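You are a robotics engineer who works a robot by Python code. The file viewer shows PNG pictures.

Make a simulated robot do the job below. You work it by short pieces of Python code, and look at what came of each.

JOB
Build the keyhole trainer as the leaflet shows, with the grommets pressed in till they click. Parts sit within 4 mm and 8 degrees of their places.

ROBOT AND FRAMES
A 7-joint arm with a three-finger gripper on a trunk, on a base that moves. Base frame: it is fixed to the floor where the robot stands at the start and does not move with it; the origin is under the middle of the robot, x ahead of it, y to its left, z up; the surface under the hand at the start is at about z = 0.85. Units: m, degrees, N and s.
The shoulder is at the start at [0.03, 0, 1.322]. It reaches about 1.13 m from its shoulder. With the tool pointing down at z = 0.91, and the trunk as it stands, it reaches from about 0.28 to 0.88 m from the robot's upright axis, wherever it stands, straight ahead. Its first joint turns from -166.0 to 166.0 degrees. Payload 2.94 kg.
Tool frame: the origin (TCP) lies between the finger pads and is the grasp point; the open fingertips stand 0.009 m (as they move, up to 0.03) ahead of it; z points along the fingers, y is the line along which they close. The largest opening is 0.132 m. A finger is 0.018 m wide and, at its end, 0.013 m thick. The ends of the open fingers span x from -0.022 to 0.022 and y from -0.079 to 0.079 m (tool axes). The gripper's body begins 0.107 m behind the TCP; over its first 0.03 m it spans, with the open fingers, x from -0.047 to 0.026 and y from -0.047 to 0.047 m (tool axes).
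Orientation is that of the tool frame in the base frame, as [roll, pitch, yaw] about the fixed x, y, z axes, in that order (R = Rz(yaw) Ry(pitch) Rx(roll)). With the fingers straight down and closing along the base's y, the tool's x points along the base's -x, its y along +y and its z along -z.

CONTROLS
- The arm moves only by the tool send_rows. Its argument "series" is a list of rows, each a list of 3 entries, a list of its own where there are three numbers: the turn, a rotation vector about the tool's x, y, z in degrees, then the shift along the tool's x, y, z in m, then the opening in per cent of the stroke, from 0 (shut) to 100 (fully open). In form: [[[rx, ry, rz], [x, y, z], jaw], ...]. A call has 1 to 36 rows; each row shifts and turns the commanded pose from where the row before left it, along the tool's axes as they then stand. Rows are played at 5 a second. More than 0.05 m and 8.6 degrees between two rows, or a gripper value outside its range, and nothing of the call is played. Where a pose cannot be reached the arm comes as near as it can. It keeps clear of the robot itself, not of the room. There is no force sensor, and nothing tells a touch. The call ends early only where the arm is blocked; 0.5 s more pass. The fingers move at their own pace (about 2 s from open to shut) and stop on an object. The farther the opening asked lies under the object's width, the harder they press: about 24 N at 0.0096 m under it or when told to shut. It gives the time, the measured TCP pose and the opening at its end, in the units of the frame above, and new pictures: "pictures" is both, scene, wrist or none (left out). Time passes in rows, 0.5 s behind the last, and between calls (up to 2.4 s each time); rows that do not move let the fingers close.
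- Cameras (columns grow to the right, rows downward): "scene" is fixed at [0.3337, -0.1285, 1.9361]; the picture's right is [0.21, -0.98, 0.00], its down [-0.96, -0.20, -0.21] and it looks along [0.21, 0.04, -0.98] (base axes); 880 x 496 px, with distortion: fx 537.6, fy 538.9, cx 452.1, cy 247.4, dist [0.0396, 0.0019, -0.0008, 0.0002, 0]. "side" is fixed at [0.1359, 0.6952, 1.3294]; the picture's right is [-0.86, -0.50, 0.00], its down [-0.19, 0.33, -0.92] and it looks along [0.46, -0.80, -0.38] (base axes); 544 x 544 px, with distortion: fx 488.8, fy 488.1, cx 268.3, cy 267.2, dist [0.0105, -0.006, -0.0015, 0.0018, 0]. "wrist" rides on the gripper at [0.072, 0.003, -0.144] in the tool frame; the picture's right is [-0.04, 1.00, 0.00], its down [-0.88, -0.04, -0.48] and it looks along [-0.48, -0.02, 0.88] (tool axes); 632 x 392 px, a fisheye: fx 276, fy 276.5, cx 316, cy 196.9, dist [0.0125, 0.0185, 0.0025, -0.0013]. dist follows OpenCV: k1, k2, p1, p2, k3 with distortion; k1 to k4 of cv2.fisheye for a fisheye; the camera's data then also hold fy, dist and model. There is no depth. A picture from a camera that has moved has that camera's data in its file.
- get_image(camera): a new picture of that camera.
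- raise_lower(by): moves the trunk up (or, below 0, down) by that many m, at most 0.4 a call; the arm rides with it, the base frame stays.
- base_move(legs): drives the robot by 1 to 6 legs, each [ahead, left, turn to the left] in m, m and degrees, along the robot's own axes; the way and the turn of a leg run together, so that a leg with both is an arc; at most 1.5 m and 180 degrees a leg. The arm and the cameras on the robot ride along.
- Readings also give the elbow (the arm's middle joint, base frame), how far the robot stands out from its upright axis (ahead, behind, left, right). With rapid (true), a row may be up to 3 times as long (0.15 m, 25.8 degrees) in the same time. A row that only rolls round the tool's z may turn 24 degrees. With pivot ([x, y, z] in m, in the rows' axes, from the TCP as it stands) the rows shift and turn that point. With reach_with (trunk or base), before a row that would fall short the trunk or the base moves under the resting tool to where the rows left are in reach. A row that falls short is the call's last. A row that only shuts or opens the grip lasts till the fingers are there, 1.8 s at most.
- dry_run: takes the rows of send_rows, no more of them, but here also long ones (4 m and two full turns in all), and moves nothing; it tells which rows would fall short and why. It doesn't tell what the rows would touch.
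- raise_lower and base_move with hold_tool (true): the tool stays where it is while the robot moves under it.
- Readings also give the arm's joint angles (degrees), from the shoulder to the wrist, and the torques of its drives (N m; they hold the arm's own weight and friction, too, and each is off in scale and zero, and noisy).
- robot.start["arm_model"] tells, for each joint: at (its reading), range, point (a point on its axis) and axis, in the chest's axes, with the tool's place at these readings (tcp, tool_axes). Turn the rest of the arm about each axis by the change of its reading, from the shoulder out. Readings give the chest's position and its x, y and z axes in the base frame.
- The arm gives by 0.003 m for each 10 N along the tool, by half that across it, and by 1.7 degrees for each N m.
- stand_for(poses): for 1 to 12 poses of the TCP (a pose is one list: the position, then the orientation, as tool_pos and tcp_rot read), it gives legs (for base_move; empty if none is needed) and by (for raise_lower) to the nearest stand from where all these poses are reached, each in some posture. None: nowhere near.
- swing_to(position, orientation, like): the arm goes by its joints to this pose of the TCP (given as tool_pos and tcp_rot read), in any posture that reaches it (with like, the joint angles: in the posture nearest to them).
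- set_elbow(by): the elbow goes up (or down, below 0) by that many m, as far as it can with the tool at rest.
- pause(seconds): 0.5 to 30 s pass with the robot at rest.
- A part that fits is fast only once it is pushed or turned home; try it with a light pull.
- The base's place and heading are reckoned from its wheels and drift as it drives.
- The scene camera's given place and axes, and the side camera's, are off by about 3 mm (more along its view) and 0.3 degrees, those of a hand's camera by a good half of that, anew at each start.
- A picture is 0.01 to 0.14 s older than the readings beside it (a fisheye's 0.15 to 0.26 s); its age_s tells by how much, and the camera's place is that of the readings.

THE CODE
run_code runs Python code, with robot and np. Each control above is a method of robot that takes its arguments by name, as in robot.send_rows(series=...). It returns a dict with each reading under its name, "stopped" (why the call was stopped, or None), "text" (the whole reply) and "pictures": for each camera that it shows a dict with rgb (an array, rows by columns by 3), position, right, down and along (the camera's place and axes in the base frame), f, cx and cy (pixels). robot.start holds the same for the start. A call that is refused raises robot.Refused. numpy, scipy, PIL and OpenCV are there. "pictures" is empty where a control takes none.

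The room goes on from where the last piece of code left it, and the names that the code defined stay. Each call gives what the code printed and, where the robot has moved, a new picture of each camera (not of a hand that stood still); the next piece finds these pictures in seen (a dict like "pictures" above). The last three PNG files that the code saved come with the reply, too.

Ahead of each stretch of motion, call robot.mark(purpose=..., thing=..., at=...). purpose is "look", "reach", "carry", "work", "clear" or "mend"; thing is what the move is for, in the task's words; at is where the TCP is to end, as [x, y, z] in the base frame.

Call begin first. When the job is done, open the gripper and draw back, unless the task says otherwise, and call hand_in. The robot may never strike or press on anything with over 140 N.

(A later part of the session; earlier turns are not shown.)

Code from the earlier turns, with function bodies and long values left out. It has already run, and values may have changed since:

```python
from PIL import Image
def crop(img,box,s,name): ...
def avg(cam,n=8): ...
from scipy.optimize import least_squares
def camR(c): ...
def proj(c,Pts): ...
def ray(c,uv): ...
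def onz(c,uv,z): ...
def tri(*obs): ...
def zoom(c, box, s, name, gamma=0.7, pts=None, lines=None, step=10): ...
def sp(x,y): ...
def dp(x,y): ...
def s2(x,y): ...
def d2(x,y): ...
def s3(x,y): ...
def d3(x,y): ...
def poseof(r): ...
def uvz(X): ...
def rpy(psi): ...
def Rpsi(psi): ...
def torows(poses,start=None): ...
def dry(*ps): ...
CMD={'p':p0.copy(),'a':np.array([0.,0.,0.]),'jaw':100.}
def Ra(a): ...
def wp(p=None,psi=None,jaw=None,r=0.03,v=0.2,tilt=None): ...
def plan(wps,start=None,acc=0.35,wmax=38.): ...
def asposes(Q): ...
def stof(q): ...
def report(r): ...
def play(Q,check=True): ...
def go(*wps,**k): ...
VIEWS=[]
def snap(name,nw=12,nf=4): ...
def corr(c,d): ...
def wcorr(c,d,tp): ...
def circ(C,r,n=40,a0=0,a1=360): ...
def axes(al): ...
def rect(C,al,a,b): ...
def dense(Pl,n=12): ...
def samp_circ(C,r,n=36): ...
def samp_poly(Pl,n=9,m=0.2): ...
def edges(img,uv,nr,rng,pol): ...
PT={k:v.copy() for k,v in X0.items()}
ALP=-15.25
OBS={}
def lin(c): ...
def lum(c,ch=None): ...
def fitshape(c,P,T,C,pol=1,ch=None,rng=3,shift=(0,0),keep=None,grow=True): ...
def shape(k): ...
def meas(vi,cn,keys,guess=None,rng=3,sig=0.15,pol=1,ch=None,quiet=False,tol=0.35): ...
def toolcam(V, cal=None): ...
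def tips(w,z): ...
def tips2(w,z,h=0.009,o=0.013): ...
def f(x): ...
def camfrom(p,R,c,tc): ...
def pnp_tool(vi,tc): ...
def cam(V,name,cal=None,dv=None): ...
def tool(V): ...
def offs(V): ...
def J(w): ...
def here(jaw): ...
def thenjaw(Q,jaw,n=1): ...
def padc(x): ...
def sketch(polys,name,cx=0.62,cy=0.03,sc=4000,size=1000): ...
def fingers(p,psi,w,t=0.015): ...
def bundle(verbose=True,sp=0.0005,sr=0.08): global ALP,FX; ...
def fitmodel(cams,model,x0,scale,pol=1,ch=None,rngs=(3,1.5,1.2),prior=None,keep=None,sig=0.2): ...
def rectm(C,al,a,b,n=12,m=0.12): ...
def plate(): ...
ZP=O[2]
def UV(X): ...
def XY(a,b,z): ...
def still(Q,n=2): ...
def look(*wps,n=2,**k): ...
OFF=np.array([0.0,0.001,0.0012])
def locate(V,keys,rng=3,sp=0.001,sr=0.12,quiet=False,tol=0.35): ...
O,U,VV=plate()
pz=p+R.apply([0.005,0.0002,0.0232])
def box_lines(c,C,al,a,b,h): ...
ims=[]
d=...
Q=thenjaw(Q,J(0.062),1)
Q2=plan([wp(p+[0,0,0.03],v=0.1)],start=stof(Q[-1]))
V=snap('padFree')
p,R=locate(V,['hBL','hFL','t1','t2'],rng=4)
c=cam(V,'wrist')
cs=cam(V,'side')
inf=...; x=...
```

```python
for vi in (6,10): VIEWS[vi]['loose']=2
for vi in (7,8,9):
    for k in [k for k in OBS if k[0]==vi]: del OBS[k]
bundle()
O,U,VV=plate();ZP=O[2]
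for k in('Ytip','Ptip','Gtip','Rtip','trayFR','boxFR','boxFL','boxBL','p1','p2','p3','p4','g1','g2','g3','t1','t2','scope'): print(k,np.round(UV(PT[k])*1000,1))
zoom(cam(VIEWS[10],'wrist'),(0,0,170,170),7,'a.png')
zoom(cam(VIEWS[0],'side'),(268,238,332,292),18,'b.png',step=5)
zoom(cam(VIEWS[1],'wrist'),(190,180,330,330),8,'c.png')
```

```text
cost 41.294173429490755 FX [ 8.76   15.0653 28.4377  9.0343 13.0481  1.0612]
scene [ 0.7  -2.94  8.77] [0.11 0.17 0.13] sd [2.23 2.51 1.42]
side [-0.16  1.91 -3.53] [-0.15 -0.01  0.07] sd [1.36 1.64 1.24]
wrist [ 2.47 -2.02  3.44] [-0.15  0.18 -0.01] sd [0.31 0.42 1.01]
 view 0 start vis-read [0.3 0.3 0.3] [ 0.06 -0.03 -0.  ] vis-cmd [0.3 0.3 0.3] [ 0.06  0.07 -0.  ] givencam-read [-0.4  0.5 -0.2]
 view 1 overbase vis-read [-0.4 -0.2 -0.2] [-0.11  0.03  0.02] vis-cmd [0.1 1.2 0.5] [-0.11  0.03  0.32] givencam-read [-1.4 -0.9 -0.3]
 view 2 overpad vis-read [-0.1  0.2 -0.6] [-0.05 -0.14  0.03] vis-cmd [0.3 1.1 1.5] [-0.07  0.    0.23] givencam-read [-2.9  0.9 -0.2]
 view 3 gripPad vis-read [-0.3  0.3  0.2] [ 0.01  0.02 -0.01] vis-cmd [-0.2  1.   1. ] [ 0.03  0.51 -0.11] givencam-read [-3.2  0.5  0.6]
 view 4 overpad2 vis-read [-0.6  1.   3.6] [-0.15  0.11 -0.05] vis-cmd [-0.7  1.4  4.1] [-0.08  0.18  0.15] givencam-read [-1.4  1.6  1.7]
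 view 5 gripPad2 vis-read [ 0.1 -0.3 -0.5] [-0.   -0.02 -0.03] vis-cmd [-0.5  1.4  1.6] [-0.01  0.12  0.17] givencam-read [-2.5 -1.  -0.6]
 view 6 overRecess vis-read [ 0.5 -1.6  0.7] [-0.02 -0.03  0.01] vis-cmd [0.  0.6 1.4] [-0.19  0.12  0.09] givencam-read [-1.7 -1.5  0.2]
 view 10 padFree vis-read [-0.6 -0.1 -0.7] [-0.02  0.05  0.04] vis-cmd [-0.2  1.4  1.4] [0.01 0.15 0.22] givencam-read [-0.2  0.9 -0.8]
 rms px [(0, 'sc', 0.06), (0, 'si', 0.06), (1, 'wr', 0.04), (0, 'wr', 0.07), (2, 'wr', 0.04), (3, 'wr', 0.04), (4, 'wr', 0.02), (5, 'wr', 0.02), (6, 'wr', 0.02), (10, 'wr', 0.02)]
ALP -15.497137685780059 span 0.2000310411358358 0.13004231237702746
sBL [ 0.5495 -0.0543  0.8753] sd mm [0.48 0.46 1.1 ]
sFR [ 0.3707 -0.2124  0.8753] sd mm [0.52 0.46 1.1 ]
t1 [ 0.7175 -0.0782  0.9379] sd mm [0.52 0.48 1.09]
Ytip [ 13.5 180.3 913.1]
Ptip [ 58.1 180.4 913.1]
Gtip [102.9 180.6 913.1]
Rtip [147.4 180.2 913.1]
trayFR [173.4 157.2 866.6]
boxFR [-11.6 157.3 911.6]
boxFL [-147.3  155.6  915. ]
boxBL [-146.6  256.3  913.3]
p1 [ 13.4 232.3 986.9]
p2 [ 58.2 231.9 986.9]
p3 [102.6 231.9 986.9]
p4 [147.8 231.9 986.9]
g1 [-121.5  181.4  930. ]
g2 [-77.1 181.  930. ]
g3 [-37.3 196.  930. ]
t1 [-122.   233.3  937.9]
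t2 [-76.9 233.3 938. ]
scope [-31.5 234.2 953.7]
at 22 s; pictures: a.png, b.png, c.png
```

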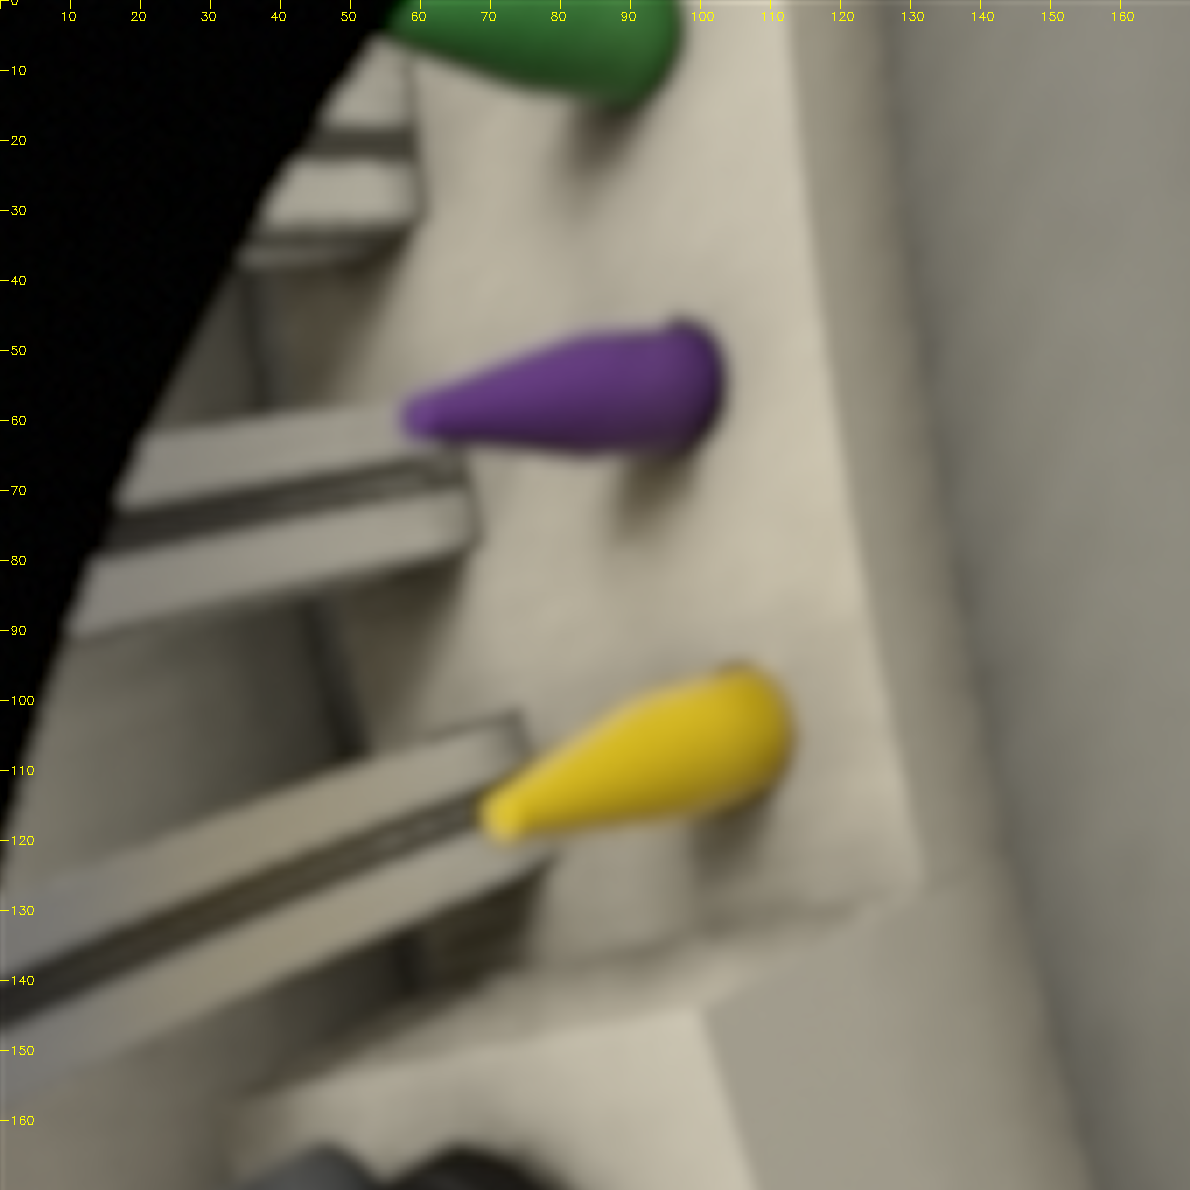

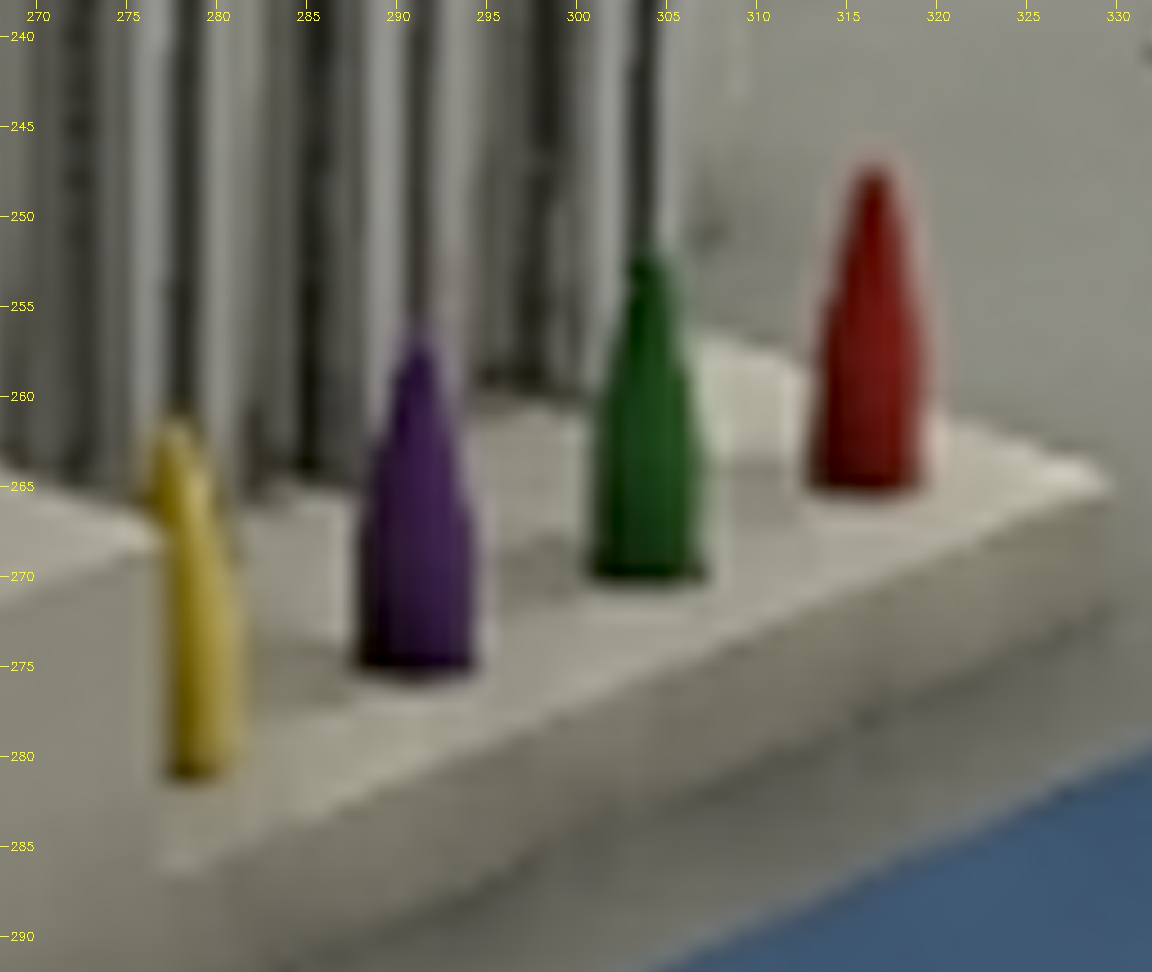

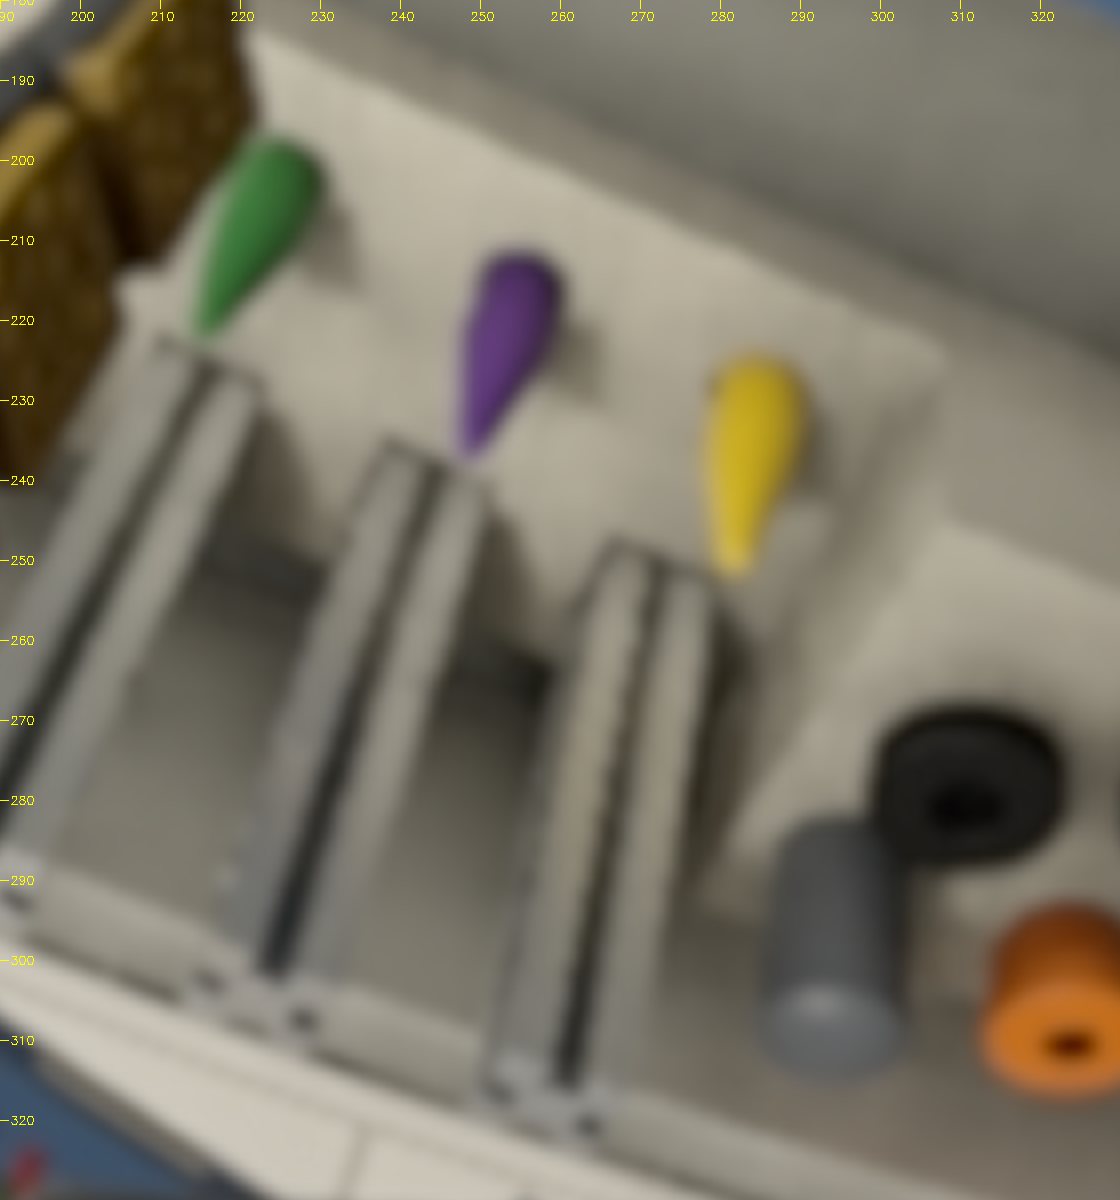

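```python
from scipy.spatial import ConvexHull
def hull(c,P):
    uv=proj(c,P);h=ConvexHull(uv);return uv[h.vertices],h.equations
def hullsamp(poly,step=1.5):
    q=np.vstack([poly,poly[:1]]);d=np.diff(q,axis=0);L=np.linalg.norm(d,axis=1);S=np.r_[0,np.cumsum(L)]
    s=np.arange(0,S[-1],step);i=np.searchsorted(S,s,side='right')-1
    t=d[i]/L[i,None];return q[i]+t*(s-S[i])[:,None],np.c_[t[:,1],-t[:,0]]
def fithull(cams,model,x0,scale,ch=None,pol=-1,rngs=(3,1.5,1.2),prior=None,keep=None,sig=0.25,gmin=0.2):
    x=np.array(x0,float)
    for rg in rngs:
        data=[]
        for j,c in enumerate(cams):
            poly,_=hull(c,model(x));uv,nr=hullsamp(poly,1.5 if c['model']=='fisheye' else 1.0)
            img=ch(c) if callable(ch) else lum(c,ch)
            s,g,ok=edges(img,uv,nr,rg,pol);ok&=g>gmin*np.percentile(g,70)
            ok&=(uv[:,0]>3)&(uv[:,1]>3)
            if keep is not None: ok&=keep(uv,j)
            data.append((uv+nr*s[:,None])[ok])
        def f(x):
            out=[];M=model(x)
            for c,e in zip(cams,data):
                _,eq=hull(c,M);out.append((e@eq[:,:2].T+eq[:,2]).max(1)/sig)
            if prior is not None: out.append((x-x0)/prior)
            return np.concatenate(out)
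        sol=least_squares(f,x,x_scale=scale,loss='soft_l1',diff_step=None);x=sol.x
    n=sum(len(d) for d in data)
    return x,dict(rms=np.sqrt(np.mean(sol.fun[:n]**2))*sig,n=n,pts=data,sd=np.sqrt(np.diag(np.linalg.pinv(sol.jac.T@sol.jac))))
def closed(p): return np.vstack([p,p[:1]])
CH={'Y':[0.7,0.5,-1.6],'P':[0.2,-1.3,1.2],'G':[-1,1.2,-0.2],'R':[1,-1.1,0]}
PEG={}
def pegm(x): # u,v,r,z1,z2,r2,z0
    return np.vstack([circ(XY(x[0],x[1],x[6]),x[2],32),circ(XY(x[0],x[1],x[3]),x[2],32),circ(XY(x[0],x[1],x[4]),x[5],16)])
for k,vs in (('Y',[(10,'wrist'),(6,'wrist'),(1,'wrist'),(0,'scene')]),('P',[(10,'wrist'),(6,'wrist'),(1,'wrist'),(0,'scene'),(0,'side')]),('G',[(0,'wrist'),(1,'wrist'),(0,'scene'),(0,'side')]),('R',[(0,'wrist'),(0,'scene'),(0,'side')])):
    cs=[]
    for vi,cn in vs: lin(VIEWS[vi][cn]);cs.append(cam(VIEWS[vi],cn))
    a=UV(PT[k+'tip'])
    x,inf=fithull(cs,pegm,[a[0],a[1],0.0078,0.888,0.915,0.003,0.867],[.001]*7,ch=CH[k] if k=='Y' else None,pol=-1 if k=='Y' else 1,rngs=(1.5,1.2,1.2))
    print(k,x*1000,inf['rms'],inf['n']);PEG[k]=x
    if k=='P': zoom(cs[0],(50,35,115,80),14,'a.png',lines=[closed(hull(cs[0],pegm(x))[0])],pts=inf['pts'][0])
    if k=='Y': zoom(cs[0],(60,85,125,130),14,'b.png',lines=[closed(hull(cs[0],pegm(x))[0])],pts=inf['pts'][0])
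```

```text
Y [ 12.9962 180.2282   7.7566 888.0848 912.2182   2.4096 865.2996] 0.316828885074175 184
P [ 58.0278 180.1903   8.1645 884.1158 912.4277   2.3309 866.0596] 0.30130721075062544 249
G [103.0905 180.4396   8.7573 877.7326 910.0844   3.2439 866.3953] 0.27124462055517196 145
R [148.1939 180.437    8.7562 880.8931 910.7433   2.9774 866.3686] 0.1862644377185832 112
at 22 s; pictures: b.png, a.png
```

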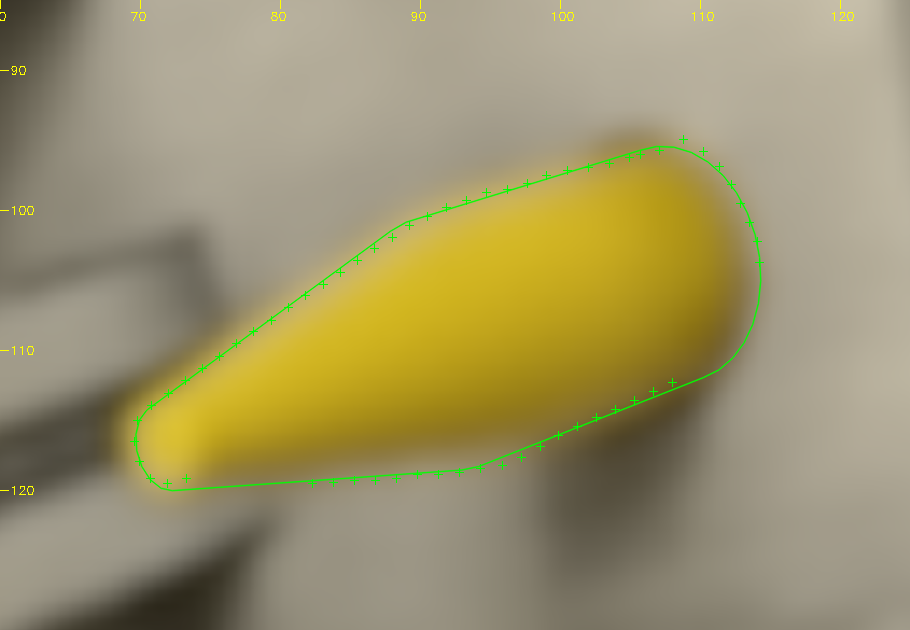

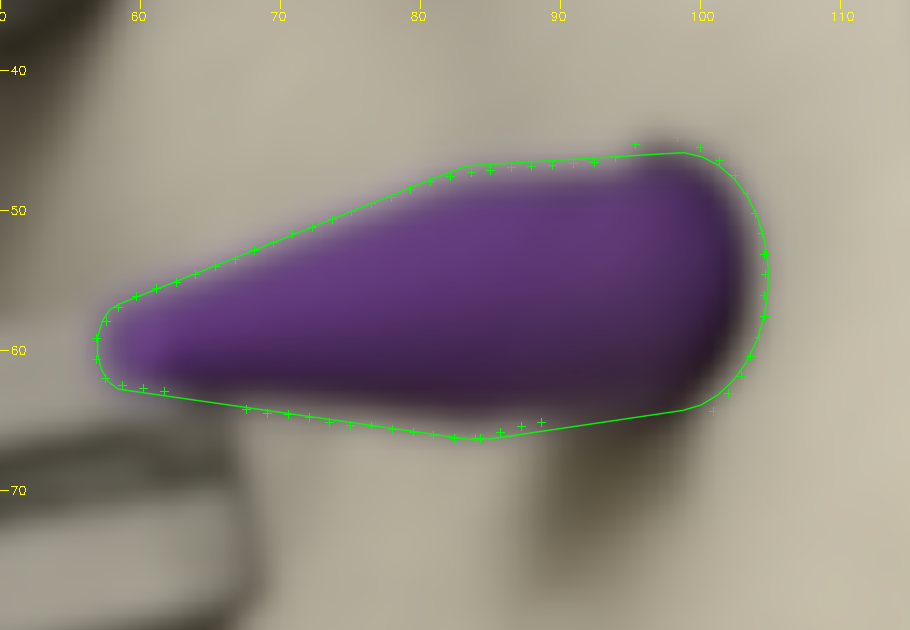

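```python
OFF=np.array([0.0,0.0012,0.0014]);OPSI=0.2
def C_(a,b,z): return XY(a,b,z)-OFF
PSI=ALP+90-OPSI
tg=XY(0.103,0.1803,0.903)
robot.mark(purpose='reach',thing='green peg',at=tg.tolist())
Q=plan([wp(C_(-0.02,0.035,0.968),jaw=J(0.045),r=0.03),wp(C_(0.103,0.1798,0.965),psi=PSI,jaw=J(0.028),r=0.025),wp(C_(0.103,0.1808,0.903),v=0.08)])
r=play(thenjaw(still(Q,1),J(0.007),2))
V=snap('gripG');c=cam(V,'wrist')
zoom(c,(120,0,500,330),3.5,'a.png',lines=[closed(hull(c,pegm([u_,0.1803,0.0078,0.886,0.913,0.0025,0.866]))[0]) for u_ in(0.013,0.058,0.103,0.148)])
zoom(cam(V,'side'),(260,200,350,300),10,'b.png')
```

```text
t 27.1 pos [ 0.6064 -0.2802  0.9036] err mm [-0.4  1.9  2. ] roterr [-0.08 -0.29  0.1 ] w 0.0149 stop None
   q [26.1, 42.9, 31.7, 73.3, 0.3, 31.6, -100.7] tau [-0.95, -33.25, -17.4, -9.14, 0.36, 0.44, 0.26] chest [0.0077, -0.0, 1.3214]
at 27 s; pictures: scene, wrist, side, a.png, b.png
```

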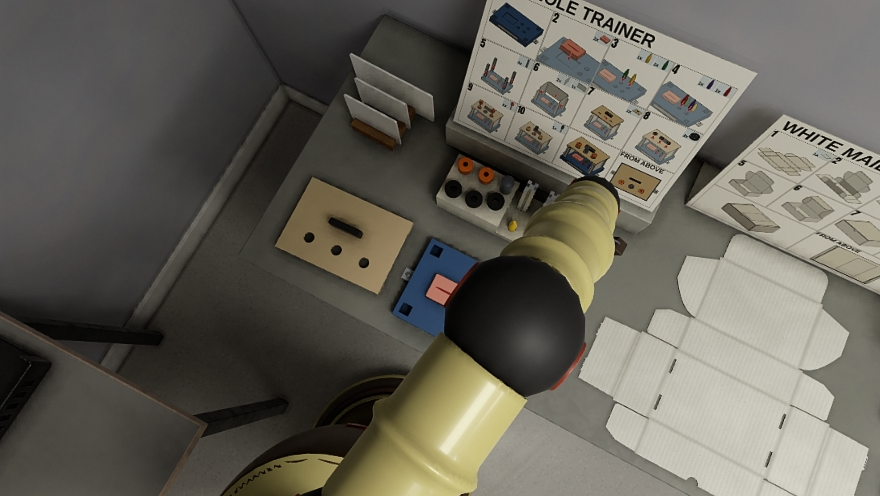

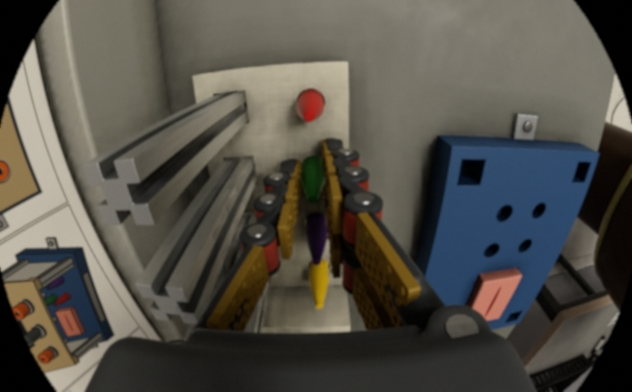

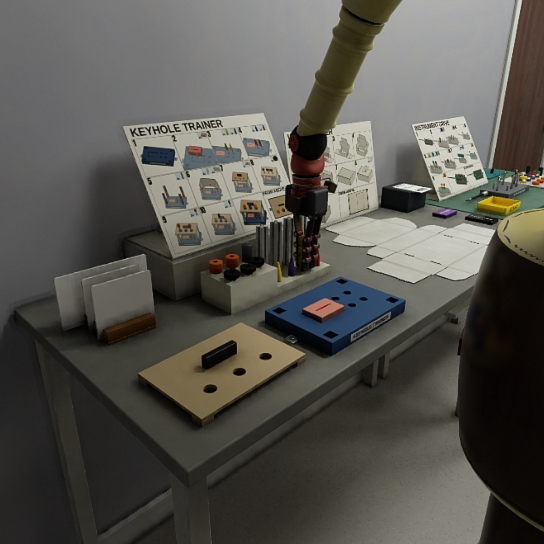

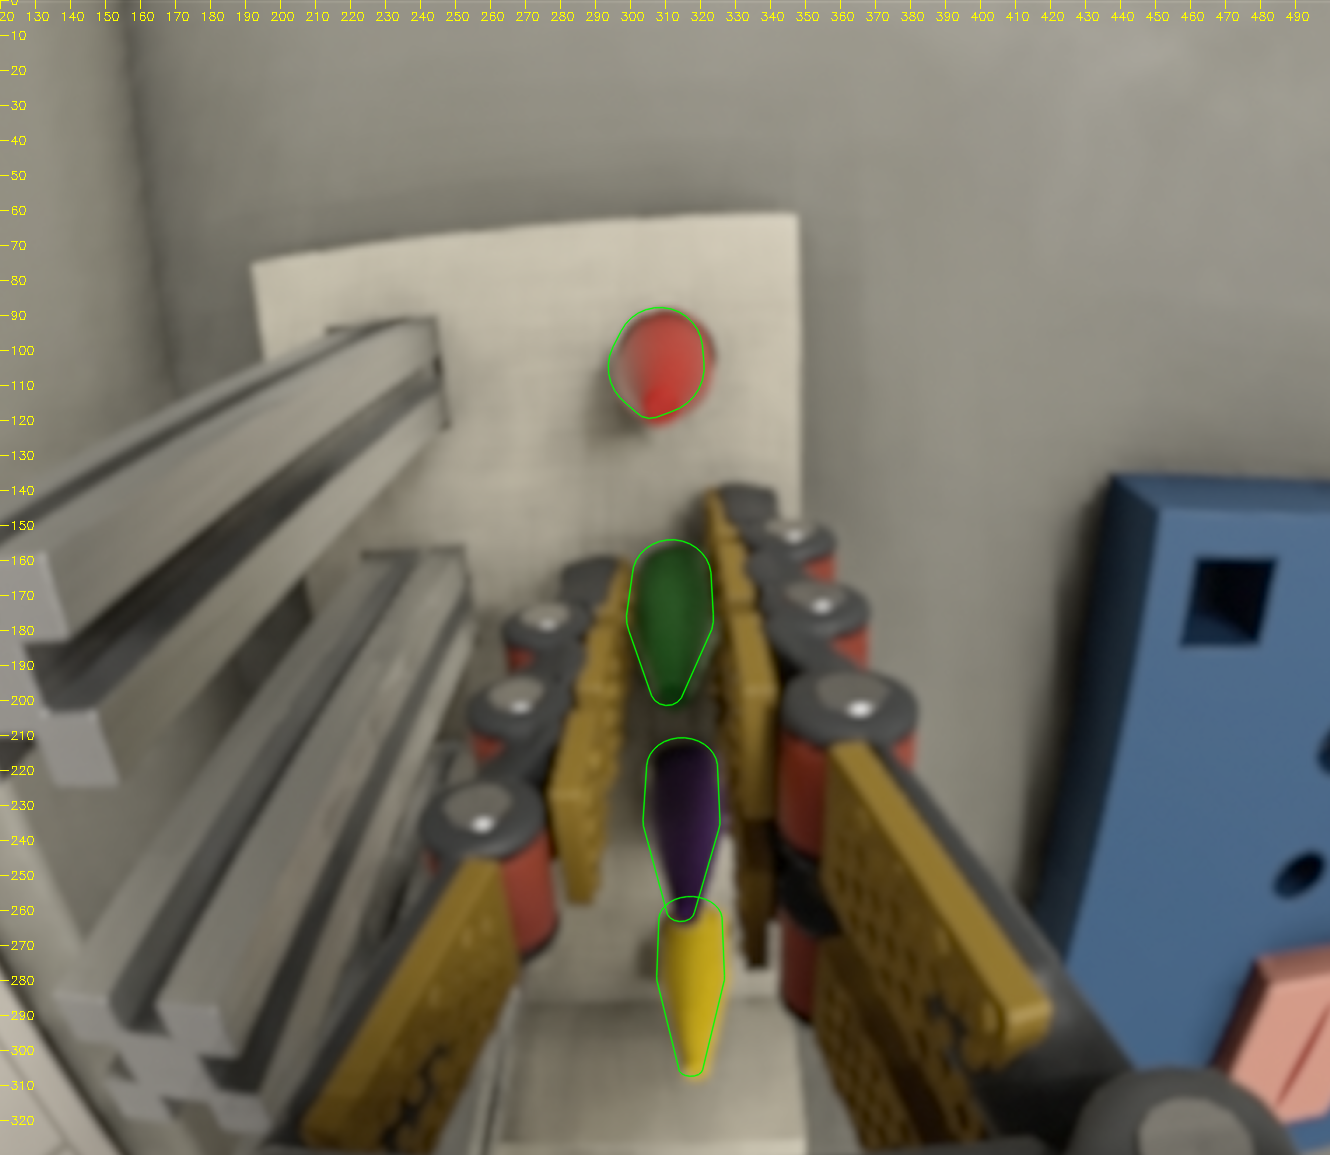

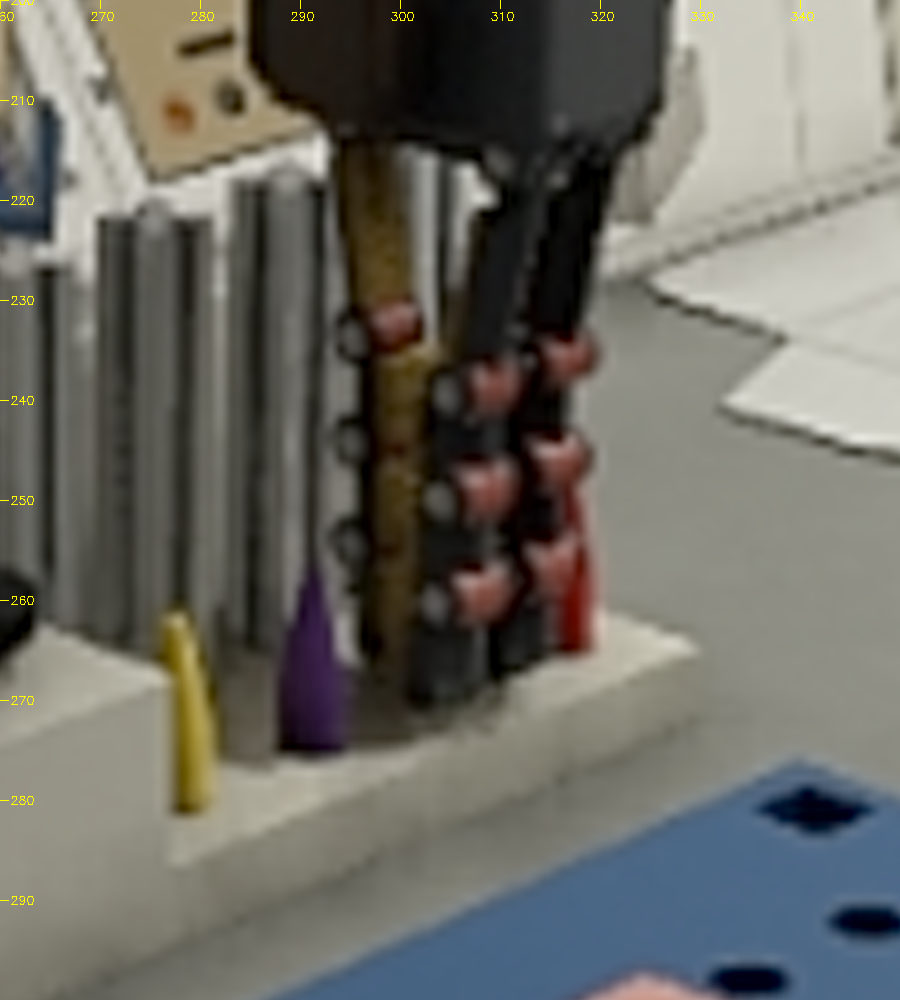

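```python
p,R=locate(V,['sBR','sFR','hBR','hFR','hBL','hFL'],rng=4,quiet=True)
print(UV(p)*1000);GZ=p[2]
PEGT=np.array([0,0.00055,0])
tg=PT['hBL']-Rpsi(PSI).apply(PEGT);tg[2]=0.9325
robot.mark(purpose='carry',thing='green peg',at=[tg[0],tg[1],0.912])
p0_=CMD['p'].copy();h=tg-OFF
r=look(wp(p0_+[0,0,0.052],r=0.025,v=0.08),wp([h[0],h[1],0.952],r=0.015),wp(h,v=0.06))
V=snap('hovG');p,R=locate(V,['sBR','sFR','hBR','hFR'],rng=4,quiet=True);c=cam(V,'wrist');print(UV(p)*1000)
def pegtool(x,p,R): # x,y,zbottom in tool frame
    return p+R.apply(np.vstack([circ([x[0],x[1],x[2]],0.008,32),circ([x[0],x[1],GZ-0.886],0.008,32),circ([x[0],x[1],GZ-0.913],0.0025,16)]))
zoom(c,(270,110,350,215),10,'a.png',gamma=0.5,lines=[closed(hull(c,pegtool([0,0.00055,0.050],p,R))[0]),closed(proj(c,circ(PT['hBL'],0.0087)))])
cs=cam(V,'side')
zoom(cs,(310,255,370,310),16,'b.png',gamma=0.5,lines=[closed(hull(cs,pegtool([0,0.00055,0.050],p,R))[0])])
```

```text
vis-read [ 0.79 -1.61 -0.39] [-0.    0.04  0.04] vis-cmd [0.42 0.3  1.61] [-0.08 -0.25  0.14] res [-0.02  0.01  0.03  0.05 -0.03 -0.03  0.   -0.1  -0.08  0.    0.09  0.04]
[103.7508 181.4456 903.2077]
t 29.9 pos [ 0.4751 -0.1594  0.9338] err mm [0.1 2.2 2.7] roterr [ 0.1  -0.03  0.2 ] w 0.0149 stop None
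   q [19.9, 22.3, 42.4, 98.0, 0.3, 17.1, -94.7] tau [-1.45, -24.37, -14.76, -6.75, 0.16, 0.41, 0.36] chest [0.0057, -0.0006, 1.3212]
vis-read [-0.96 -0.77 -0.4 ] [-0.01  0.01 -0.09] vis-cmd [-0.87  1.4   2.3 ] [ 0.09 -0.01  0.11] res [-0.01 -0.01  0.02  0.07  0.02 -0.03 -0.02 -0.04]
[ 22.0831  20.73   933.4014]
at 30 s; pictures: scene, wrist, side, a.png, b.png
```

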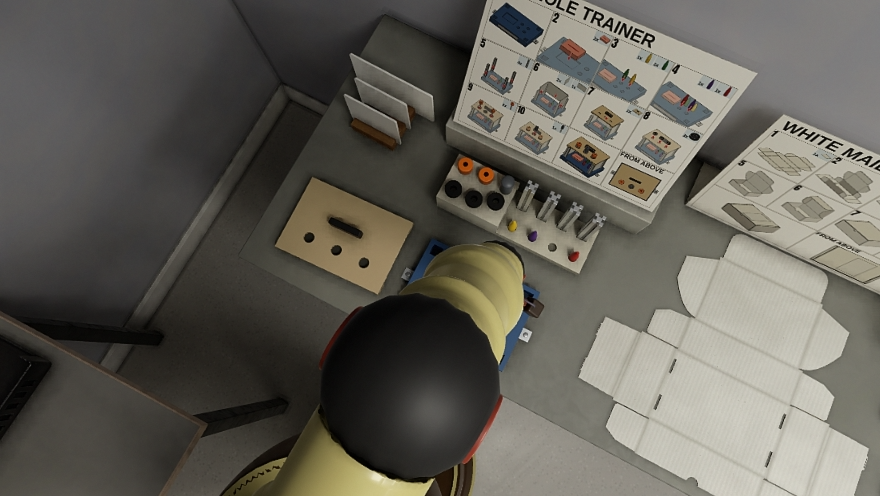

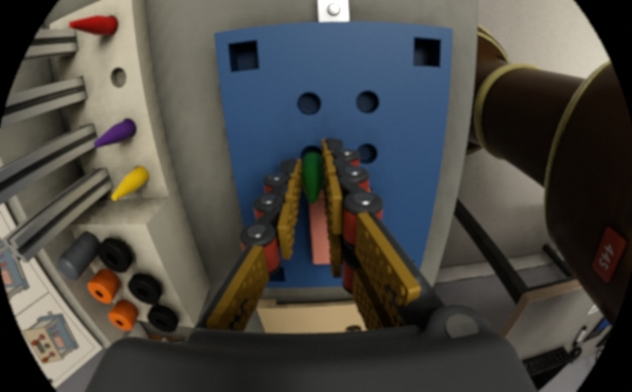

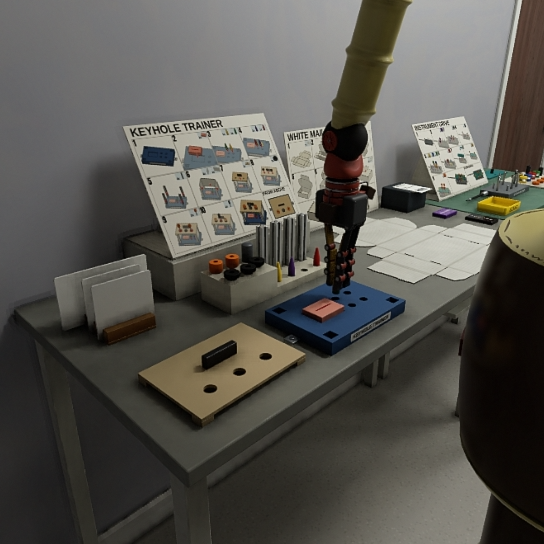

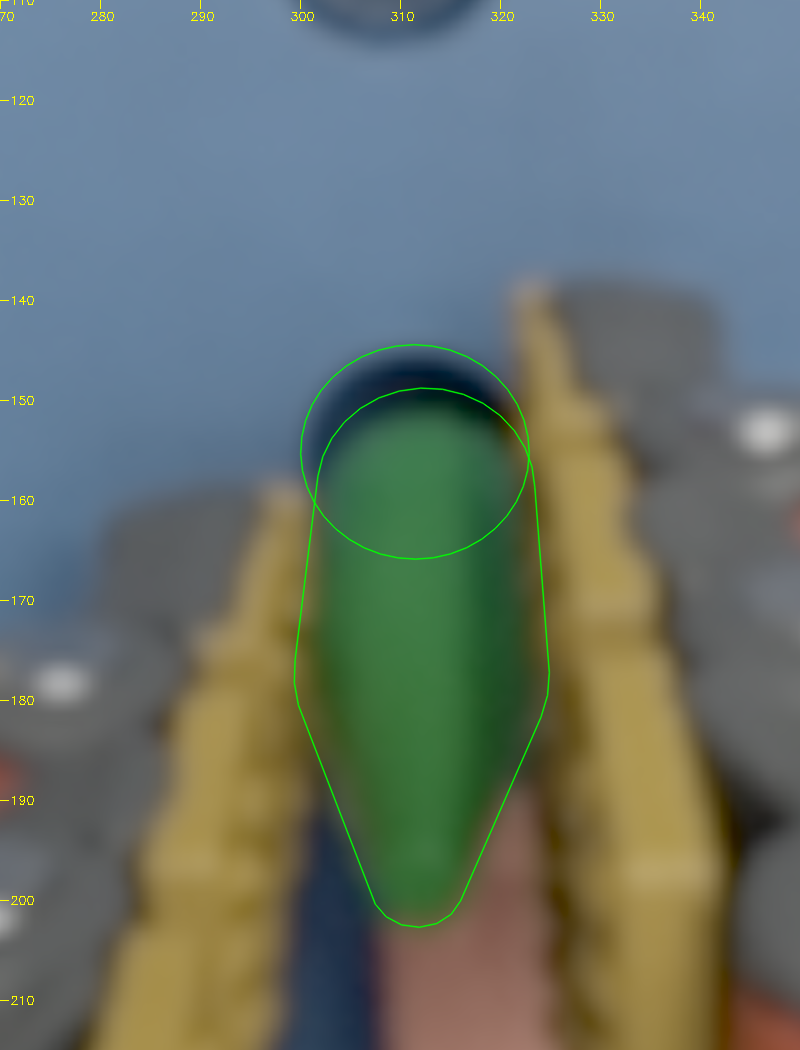

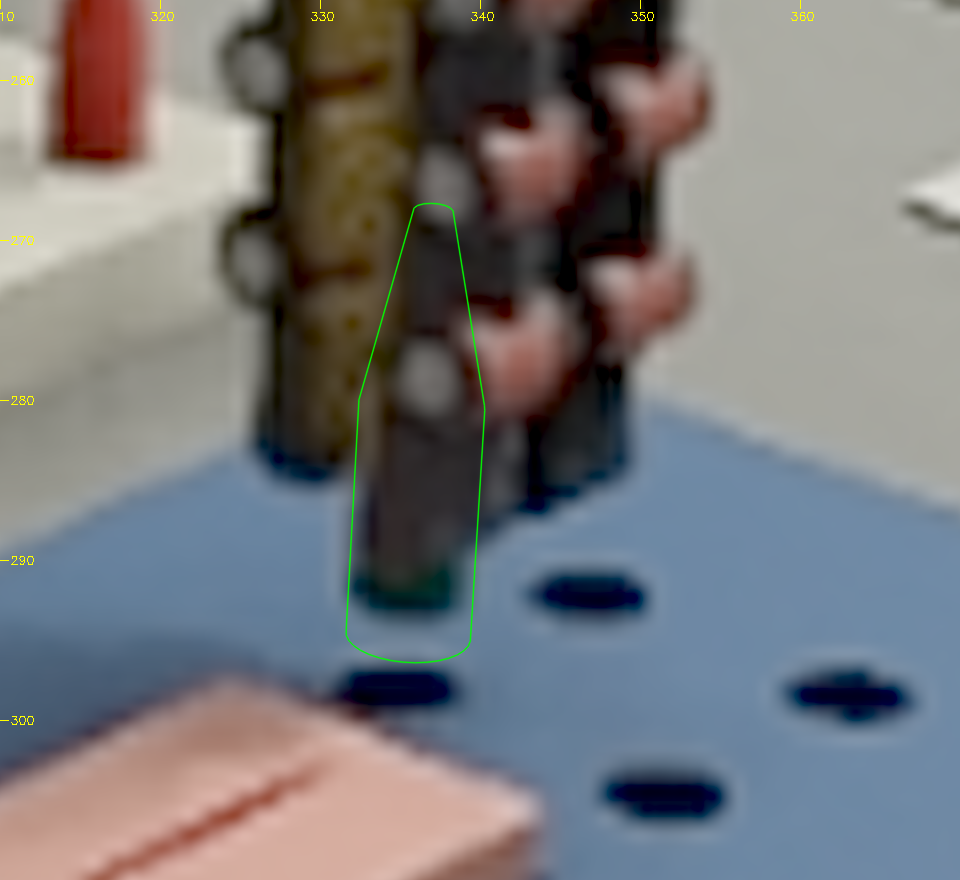

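```python
def stretch(c,box,s,lo=None,hi=None,**k):
    q=dict(c);x0,y0,x1,y1=box;sub=c['f32'][y0:y1,x0:x1]
    lo=np.percentile(sub,1) if lo is None else lo;hi=np.percentile(sub,97) if hi is None else hi
    q['f32']=np.clip((c['f32']-lo)/(hi-lo)*255,0,255);return zoom(q,box,s,None,**k)
ims=[]
for vi,k in ((12,'hFR'),(11,'hBR'),(1,'hBL'),(12,'sBR'),(11,'sBR'),(1,'sFL')):
    c=cam(VIEWS[vi],'wrist');u0,v0=np.round(proj(c,PT[k])[0]).astype(int)
    if k[0]=='h': pts=np.vstack([proj(c,circ(PT[k]-[0,0,d],0.0087,12)) for d in(0.012,)])
    else: pts=np.vstack([proj(c,rect(PT[k]-[0,0,d],ALP,0.0215,0.0215)) for d in(0,0.02)])
    ims.append(stretch(c,(u0-20,v0-20,u0+20,v0+20),11,gamma=0.7,pts=pts,lo=0,hi=60))
Image.fromarray(np.vstack([np.hstack(ims[:3]),np.hstack(ims[3:])])).save('a.png')
V=VIEWS[12];p,R=tool(V);cs=cam(V,'side');c=cam(V,'wrist')
T=p+R.apply(np.vstack([tips2(0.0149,0.0297),tips2(0.0409,0.0297)]))
zoom(cs,(320,275,355,302),28,'b.png',gamma=0.5,step=5,pts=proj(cs,T),lines=[closed(proj(cs,p+R.apply(circ([0,0.00055,0.045],0.008))))])
print(np.round(lin(cs)[288:300,336],1).T)
print(np.round(lin(c)[142:156,312],1).T)
for zb in(0.043,0.045,0.047): print(zb,proj(c,p+R.apply([0.008,0.00055,zb])),proj(cs,p+R.apply(circ([0,0.00055,zb],0.008)))[:,1].max())
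```

```text
[[ 0.1  0.1  0.1  0.   0.   0.   1.3  6.8  5.3  0.   0.   0. ]
 [ 0.1  0.1  0.1  0.1  0.1  0.1  3.9 14.  10.8  0.1  0.   0. ]
 [ 0.1  0.1  0.1  0.   0.   0.3  8.4 26.3 20.9  0.8  0.1  0.3]]
[[ 3.9  3.9  2.9  1.   0.1  0.   0.   0.   0.   0.   0.2  0.4  0.6  0.6]
 [11.1 10.5  7.9  3.3  0.5  0.   0.   0.   0.1  1.   3.5  6.9  9.2 10.4]
 [25.8 23.8 17.9  8.4  2.1  0.3  0.1  0.1  0.1  0.3  0.9  1.4  1.6  1.6]]
0.043 [[311.9249 151.962 ]] 293.3280623796767
0.045 [[311.9541 151.0265]] 294.20434037637347
0.047 [[311.9829 150.1087]] 295.07926223521343
at 30 s; pictures: a.png, b.png
```

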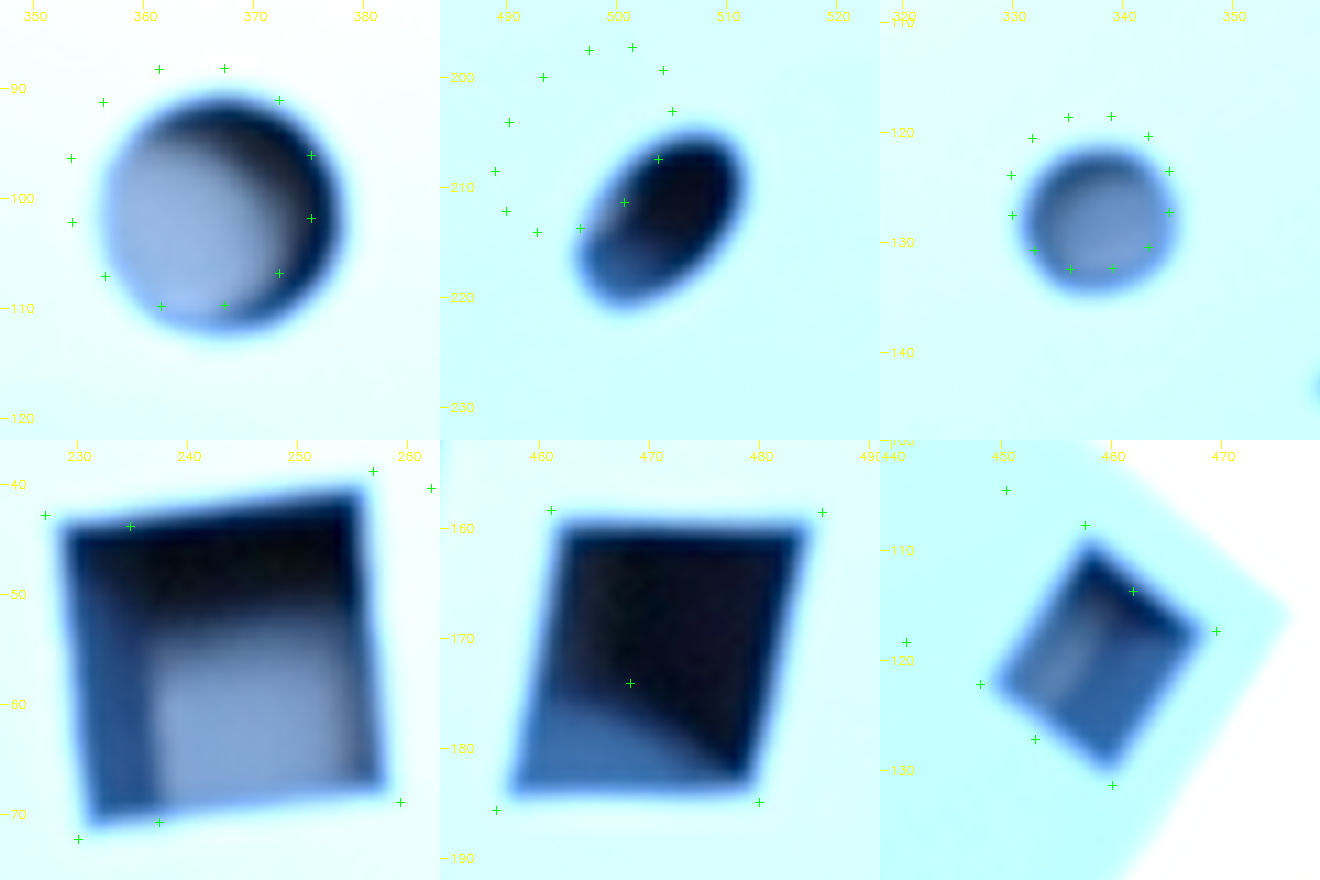

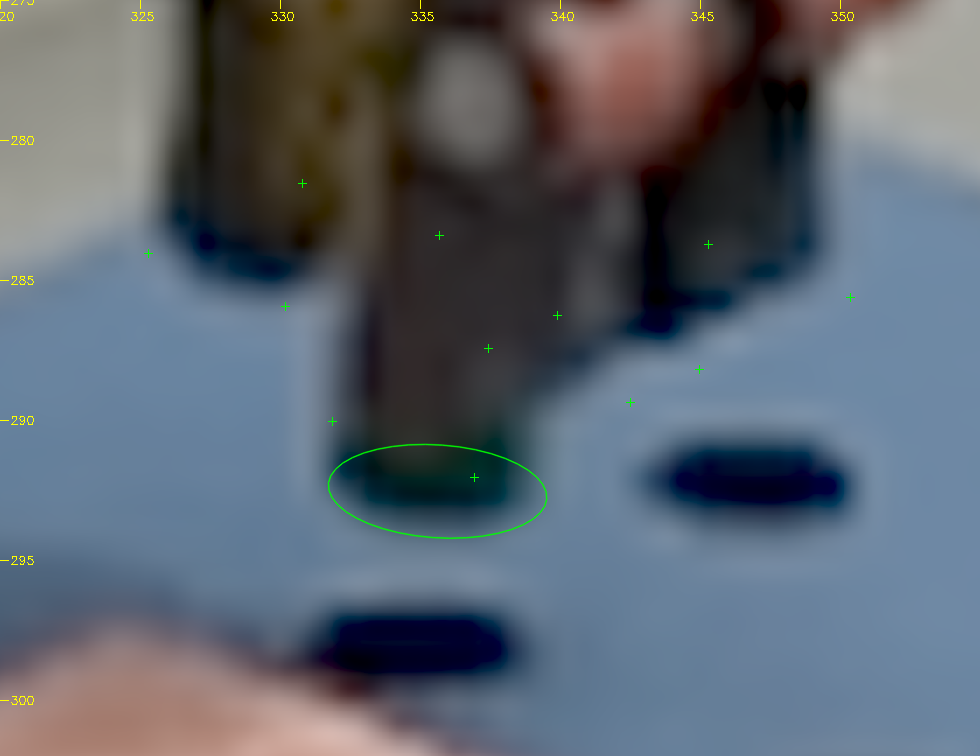

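```python
def aim(V,pt_tool,target):
    p,R=tool(V);e=np.array(target)-(p+R.apply(pt_tool));return e
PEGB=np.array([0,0.00055,0.045])
e=aim(V,PEGB,PT['hBL']);print(e*1000)
p0_=CMD['p'].copy()
robot.mark(purpose='carry',thing='green peg',at=(p0_+e+[0,0,-0.012]+OFF).tolist())
r=look(wp(p0_+e+[0,0,0.006],v=0.04,r=0.003),wp(p0_+e+[0,0,-0.003],v=0.02),n=1)
V=snap('inG');p,R=locate(V,['sBR','sFR','hBR','hFR'],rng=4,quiet=True);print(aim(V,PEGB,PT['hBL'])*1000)
c=cam(V,'wrist')
zoom(c,(270,110,350,215),8,'a.png',gamma=0.5,lines=[closed(hull(c,pegtool([0,0.00055,0.045],p,R))[0]),closed(proj(c,circ(PT['hBL'],0.0087)))])
```

```text
[  0.8594  -0.2657 -13.0998]
t 30.9 pos [ 0.4758 -0.1594  0.9195] err mm [-0.1  2.4  4.5] roterr [ 0.1  -0.03  0.2 ] w 0.0149 stop None
   q [19.9, 24.1, 42.9, 96.8, 0.1, 16.1, -94.4] tau [-1.42, -23.6, -13.27, -6.28, 0.31, -0.04, 0.32] chest [0.0041, -0.0002, 1.3214]
vis-read [ 0.4 -1.1  0.6] [-0.03  0.   -0.07] vis-cmd [0.33 1.34 5.1 ] [ 0.07 -0.03  0.13] res [-0.02 -0.03  0.03  0.08 -0.01  0.05 -0.01 -0.1 ]
[-1.2099  0.0776  0.2004]
at 31 s; pictures: scene, wrist, side, a.png
```

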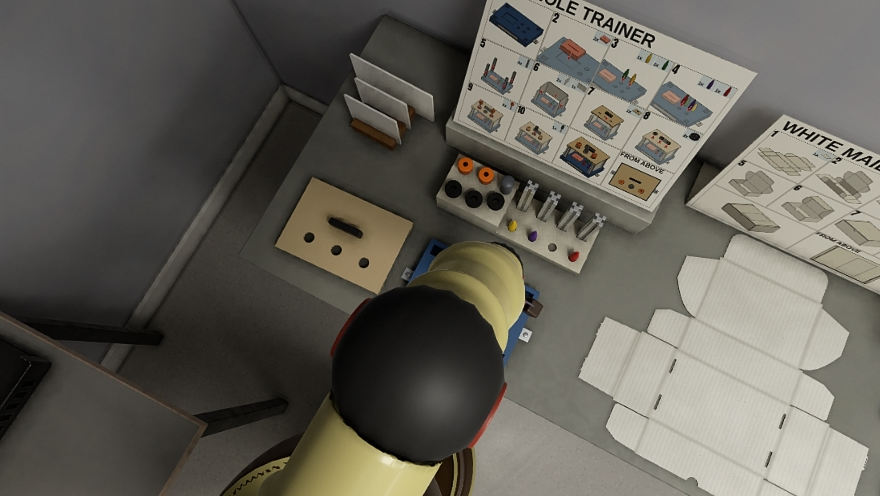

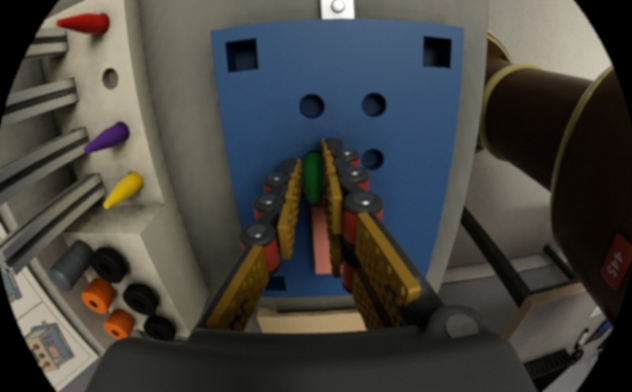

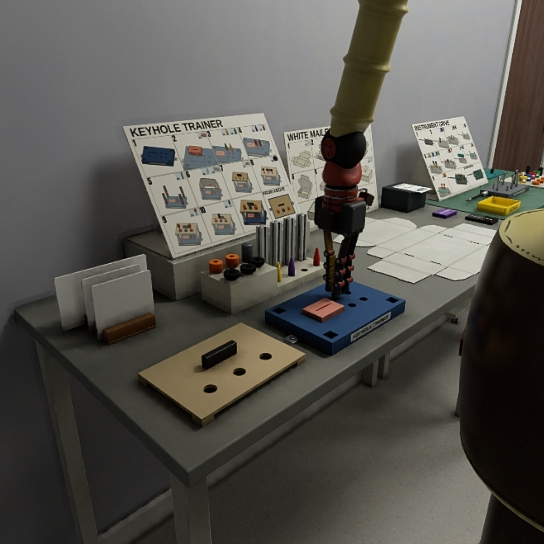

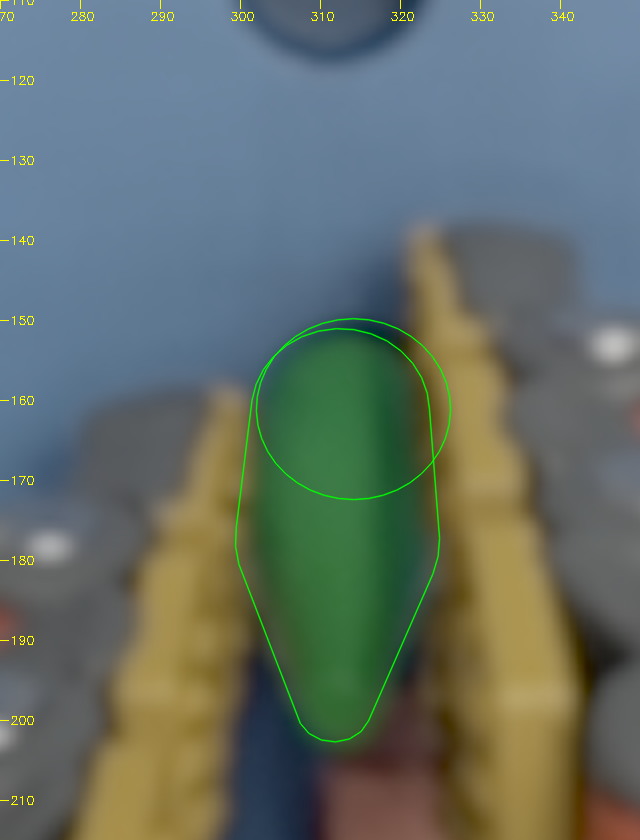

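```python
p0_=CMD['p'].copy();e=aim(V,PEGB,PT['hBL']);e[2]=0
robot.mark(purpose='mend',thing='green peg',at=(p0_+e+OFF).tolist())
Q=np.array([np.r_[p0_+d,CMD['a'],CMD['jaw']] for d in (e*0.4+[0,0,0.0028],e*1.0+[0,0,0.0030],e*1.1+[0,0,0.002],e*1.1+[0,0,0.0005],e*1.1+[0,0,-0.001])])
r=play(still(Q,1))
V=snap('inG2');p,R=locate(V,['sBR','sFR','hBR','hFR'],rng=4,quiet=True);print(aim(V,PEGB,PT['hBL'])*1000)
```

```text
t 32.2 pos [ 0.4749 -0.1598  0.916 ] err mm [0.4 1.9 2. ] roterr [ 0.1  -0.03  0.2 ] w 0.0149 stop None
   q [19.9, 24.2, 43.1, 96.8, 0.2, 15.6, -94.5] tau [-0.88, -25.49, -13.88, -6.25, 0.42, 0.33, 0.2] chest [0.0065, -0.0017, 1.3207]
vis-read [ 0.02 -0.32  1.12] [-0.02  0.02 -0.05] vis-cmd [0.38 1.63 3.12] [ 0.07 -0.01  0.14] res [-0.01 -0.01  0.04  0.06 -0.04  0.03  0.   -0.09]
[ 0.086  -0.3036  3.1784]
at 32 s; pictures: scene, wrist, side
```

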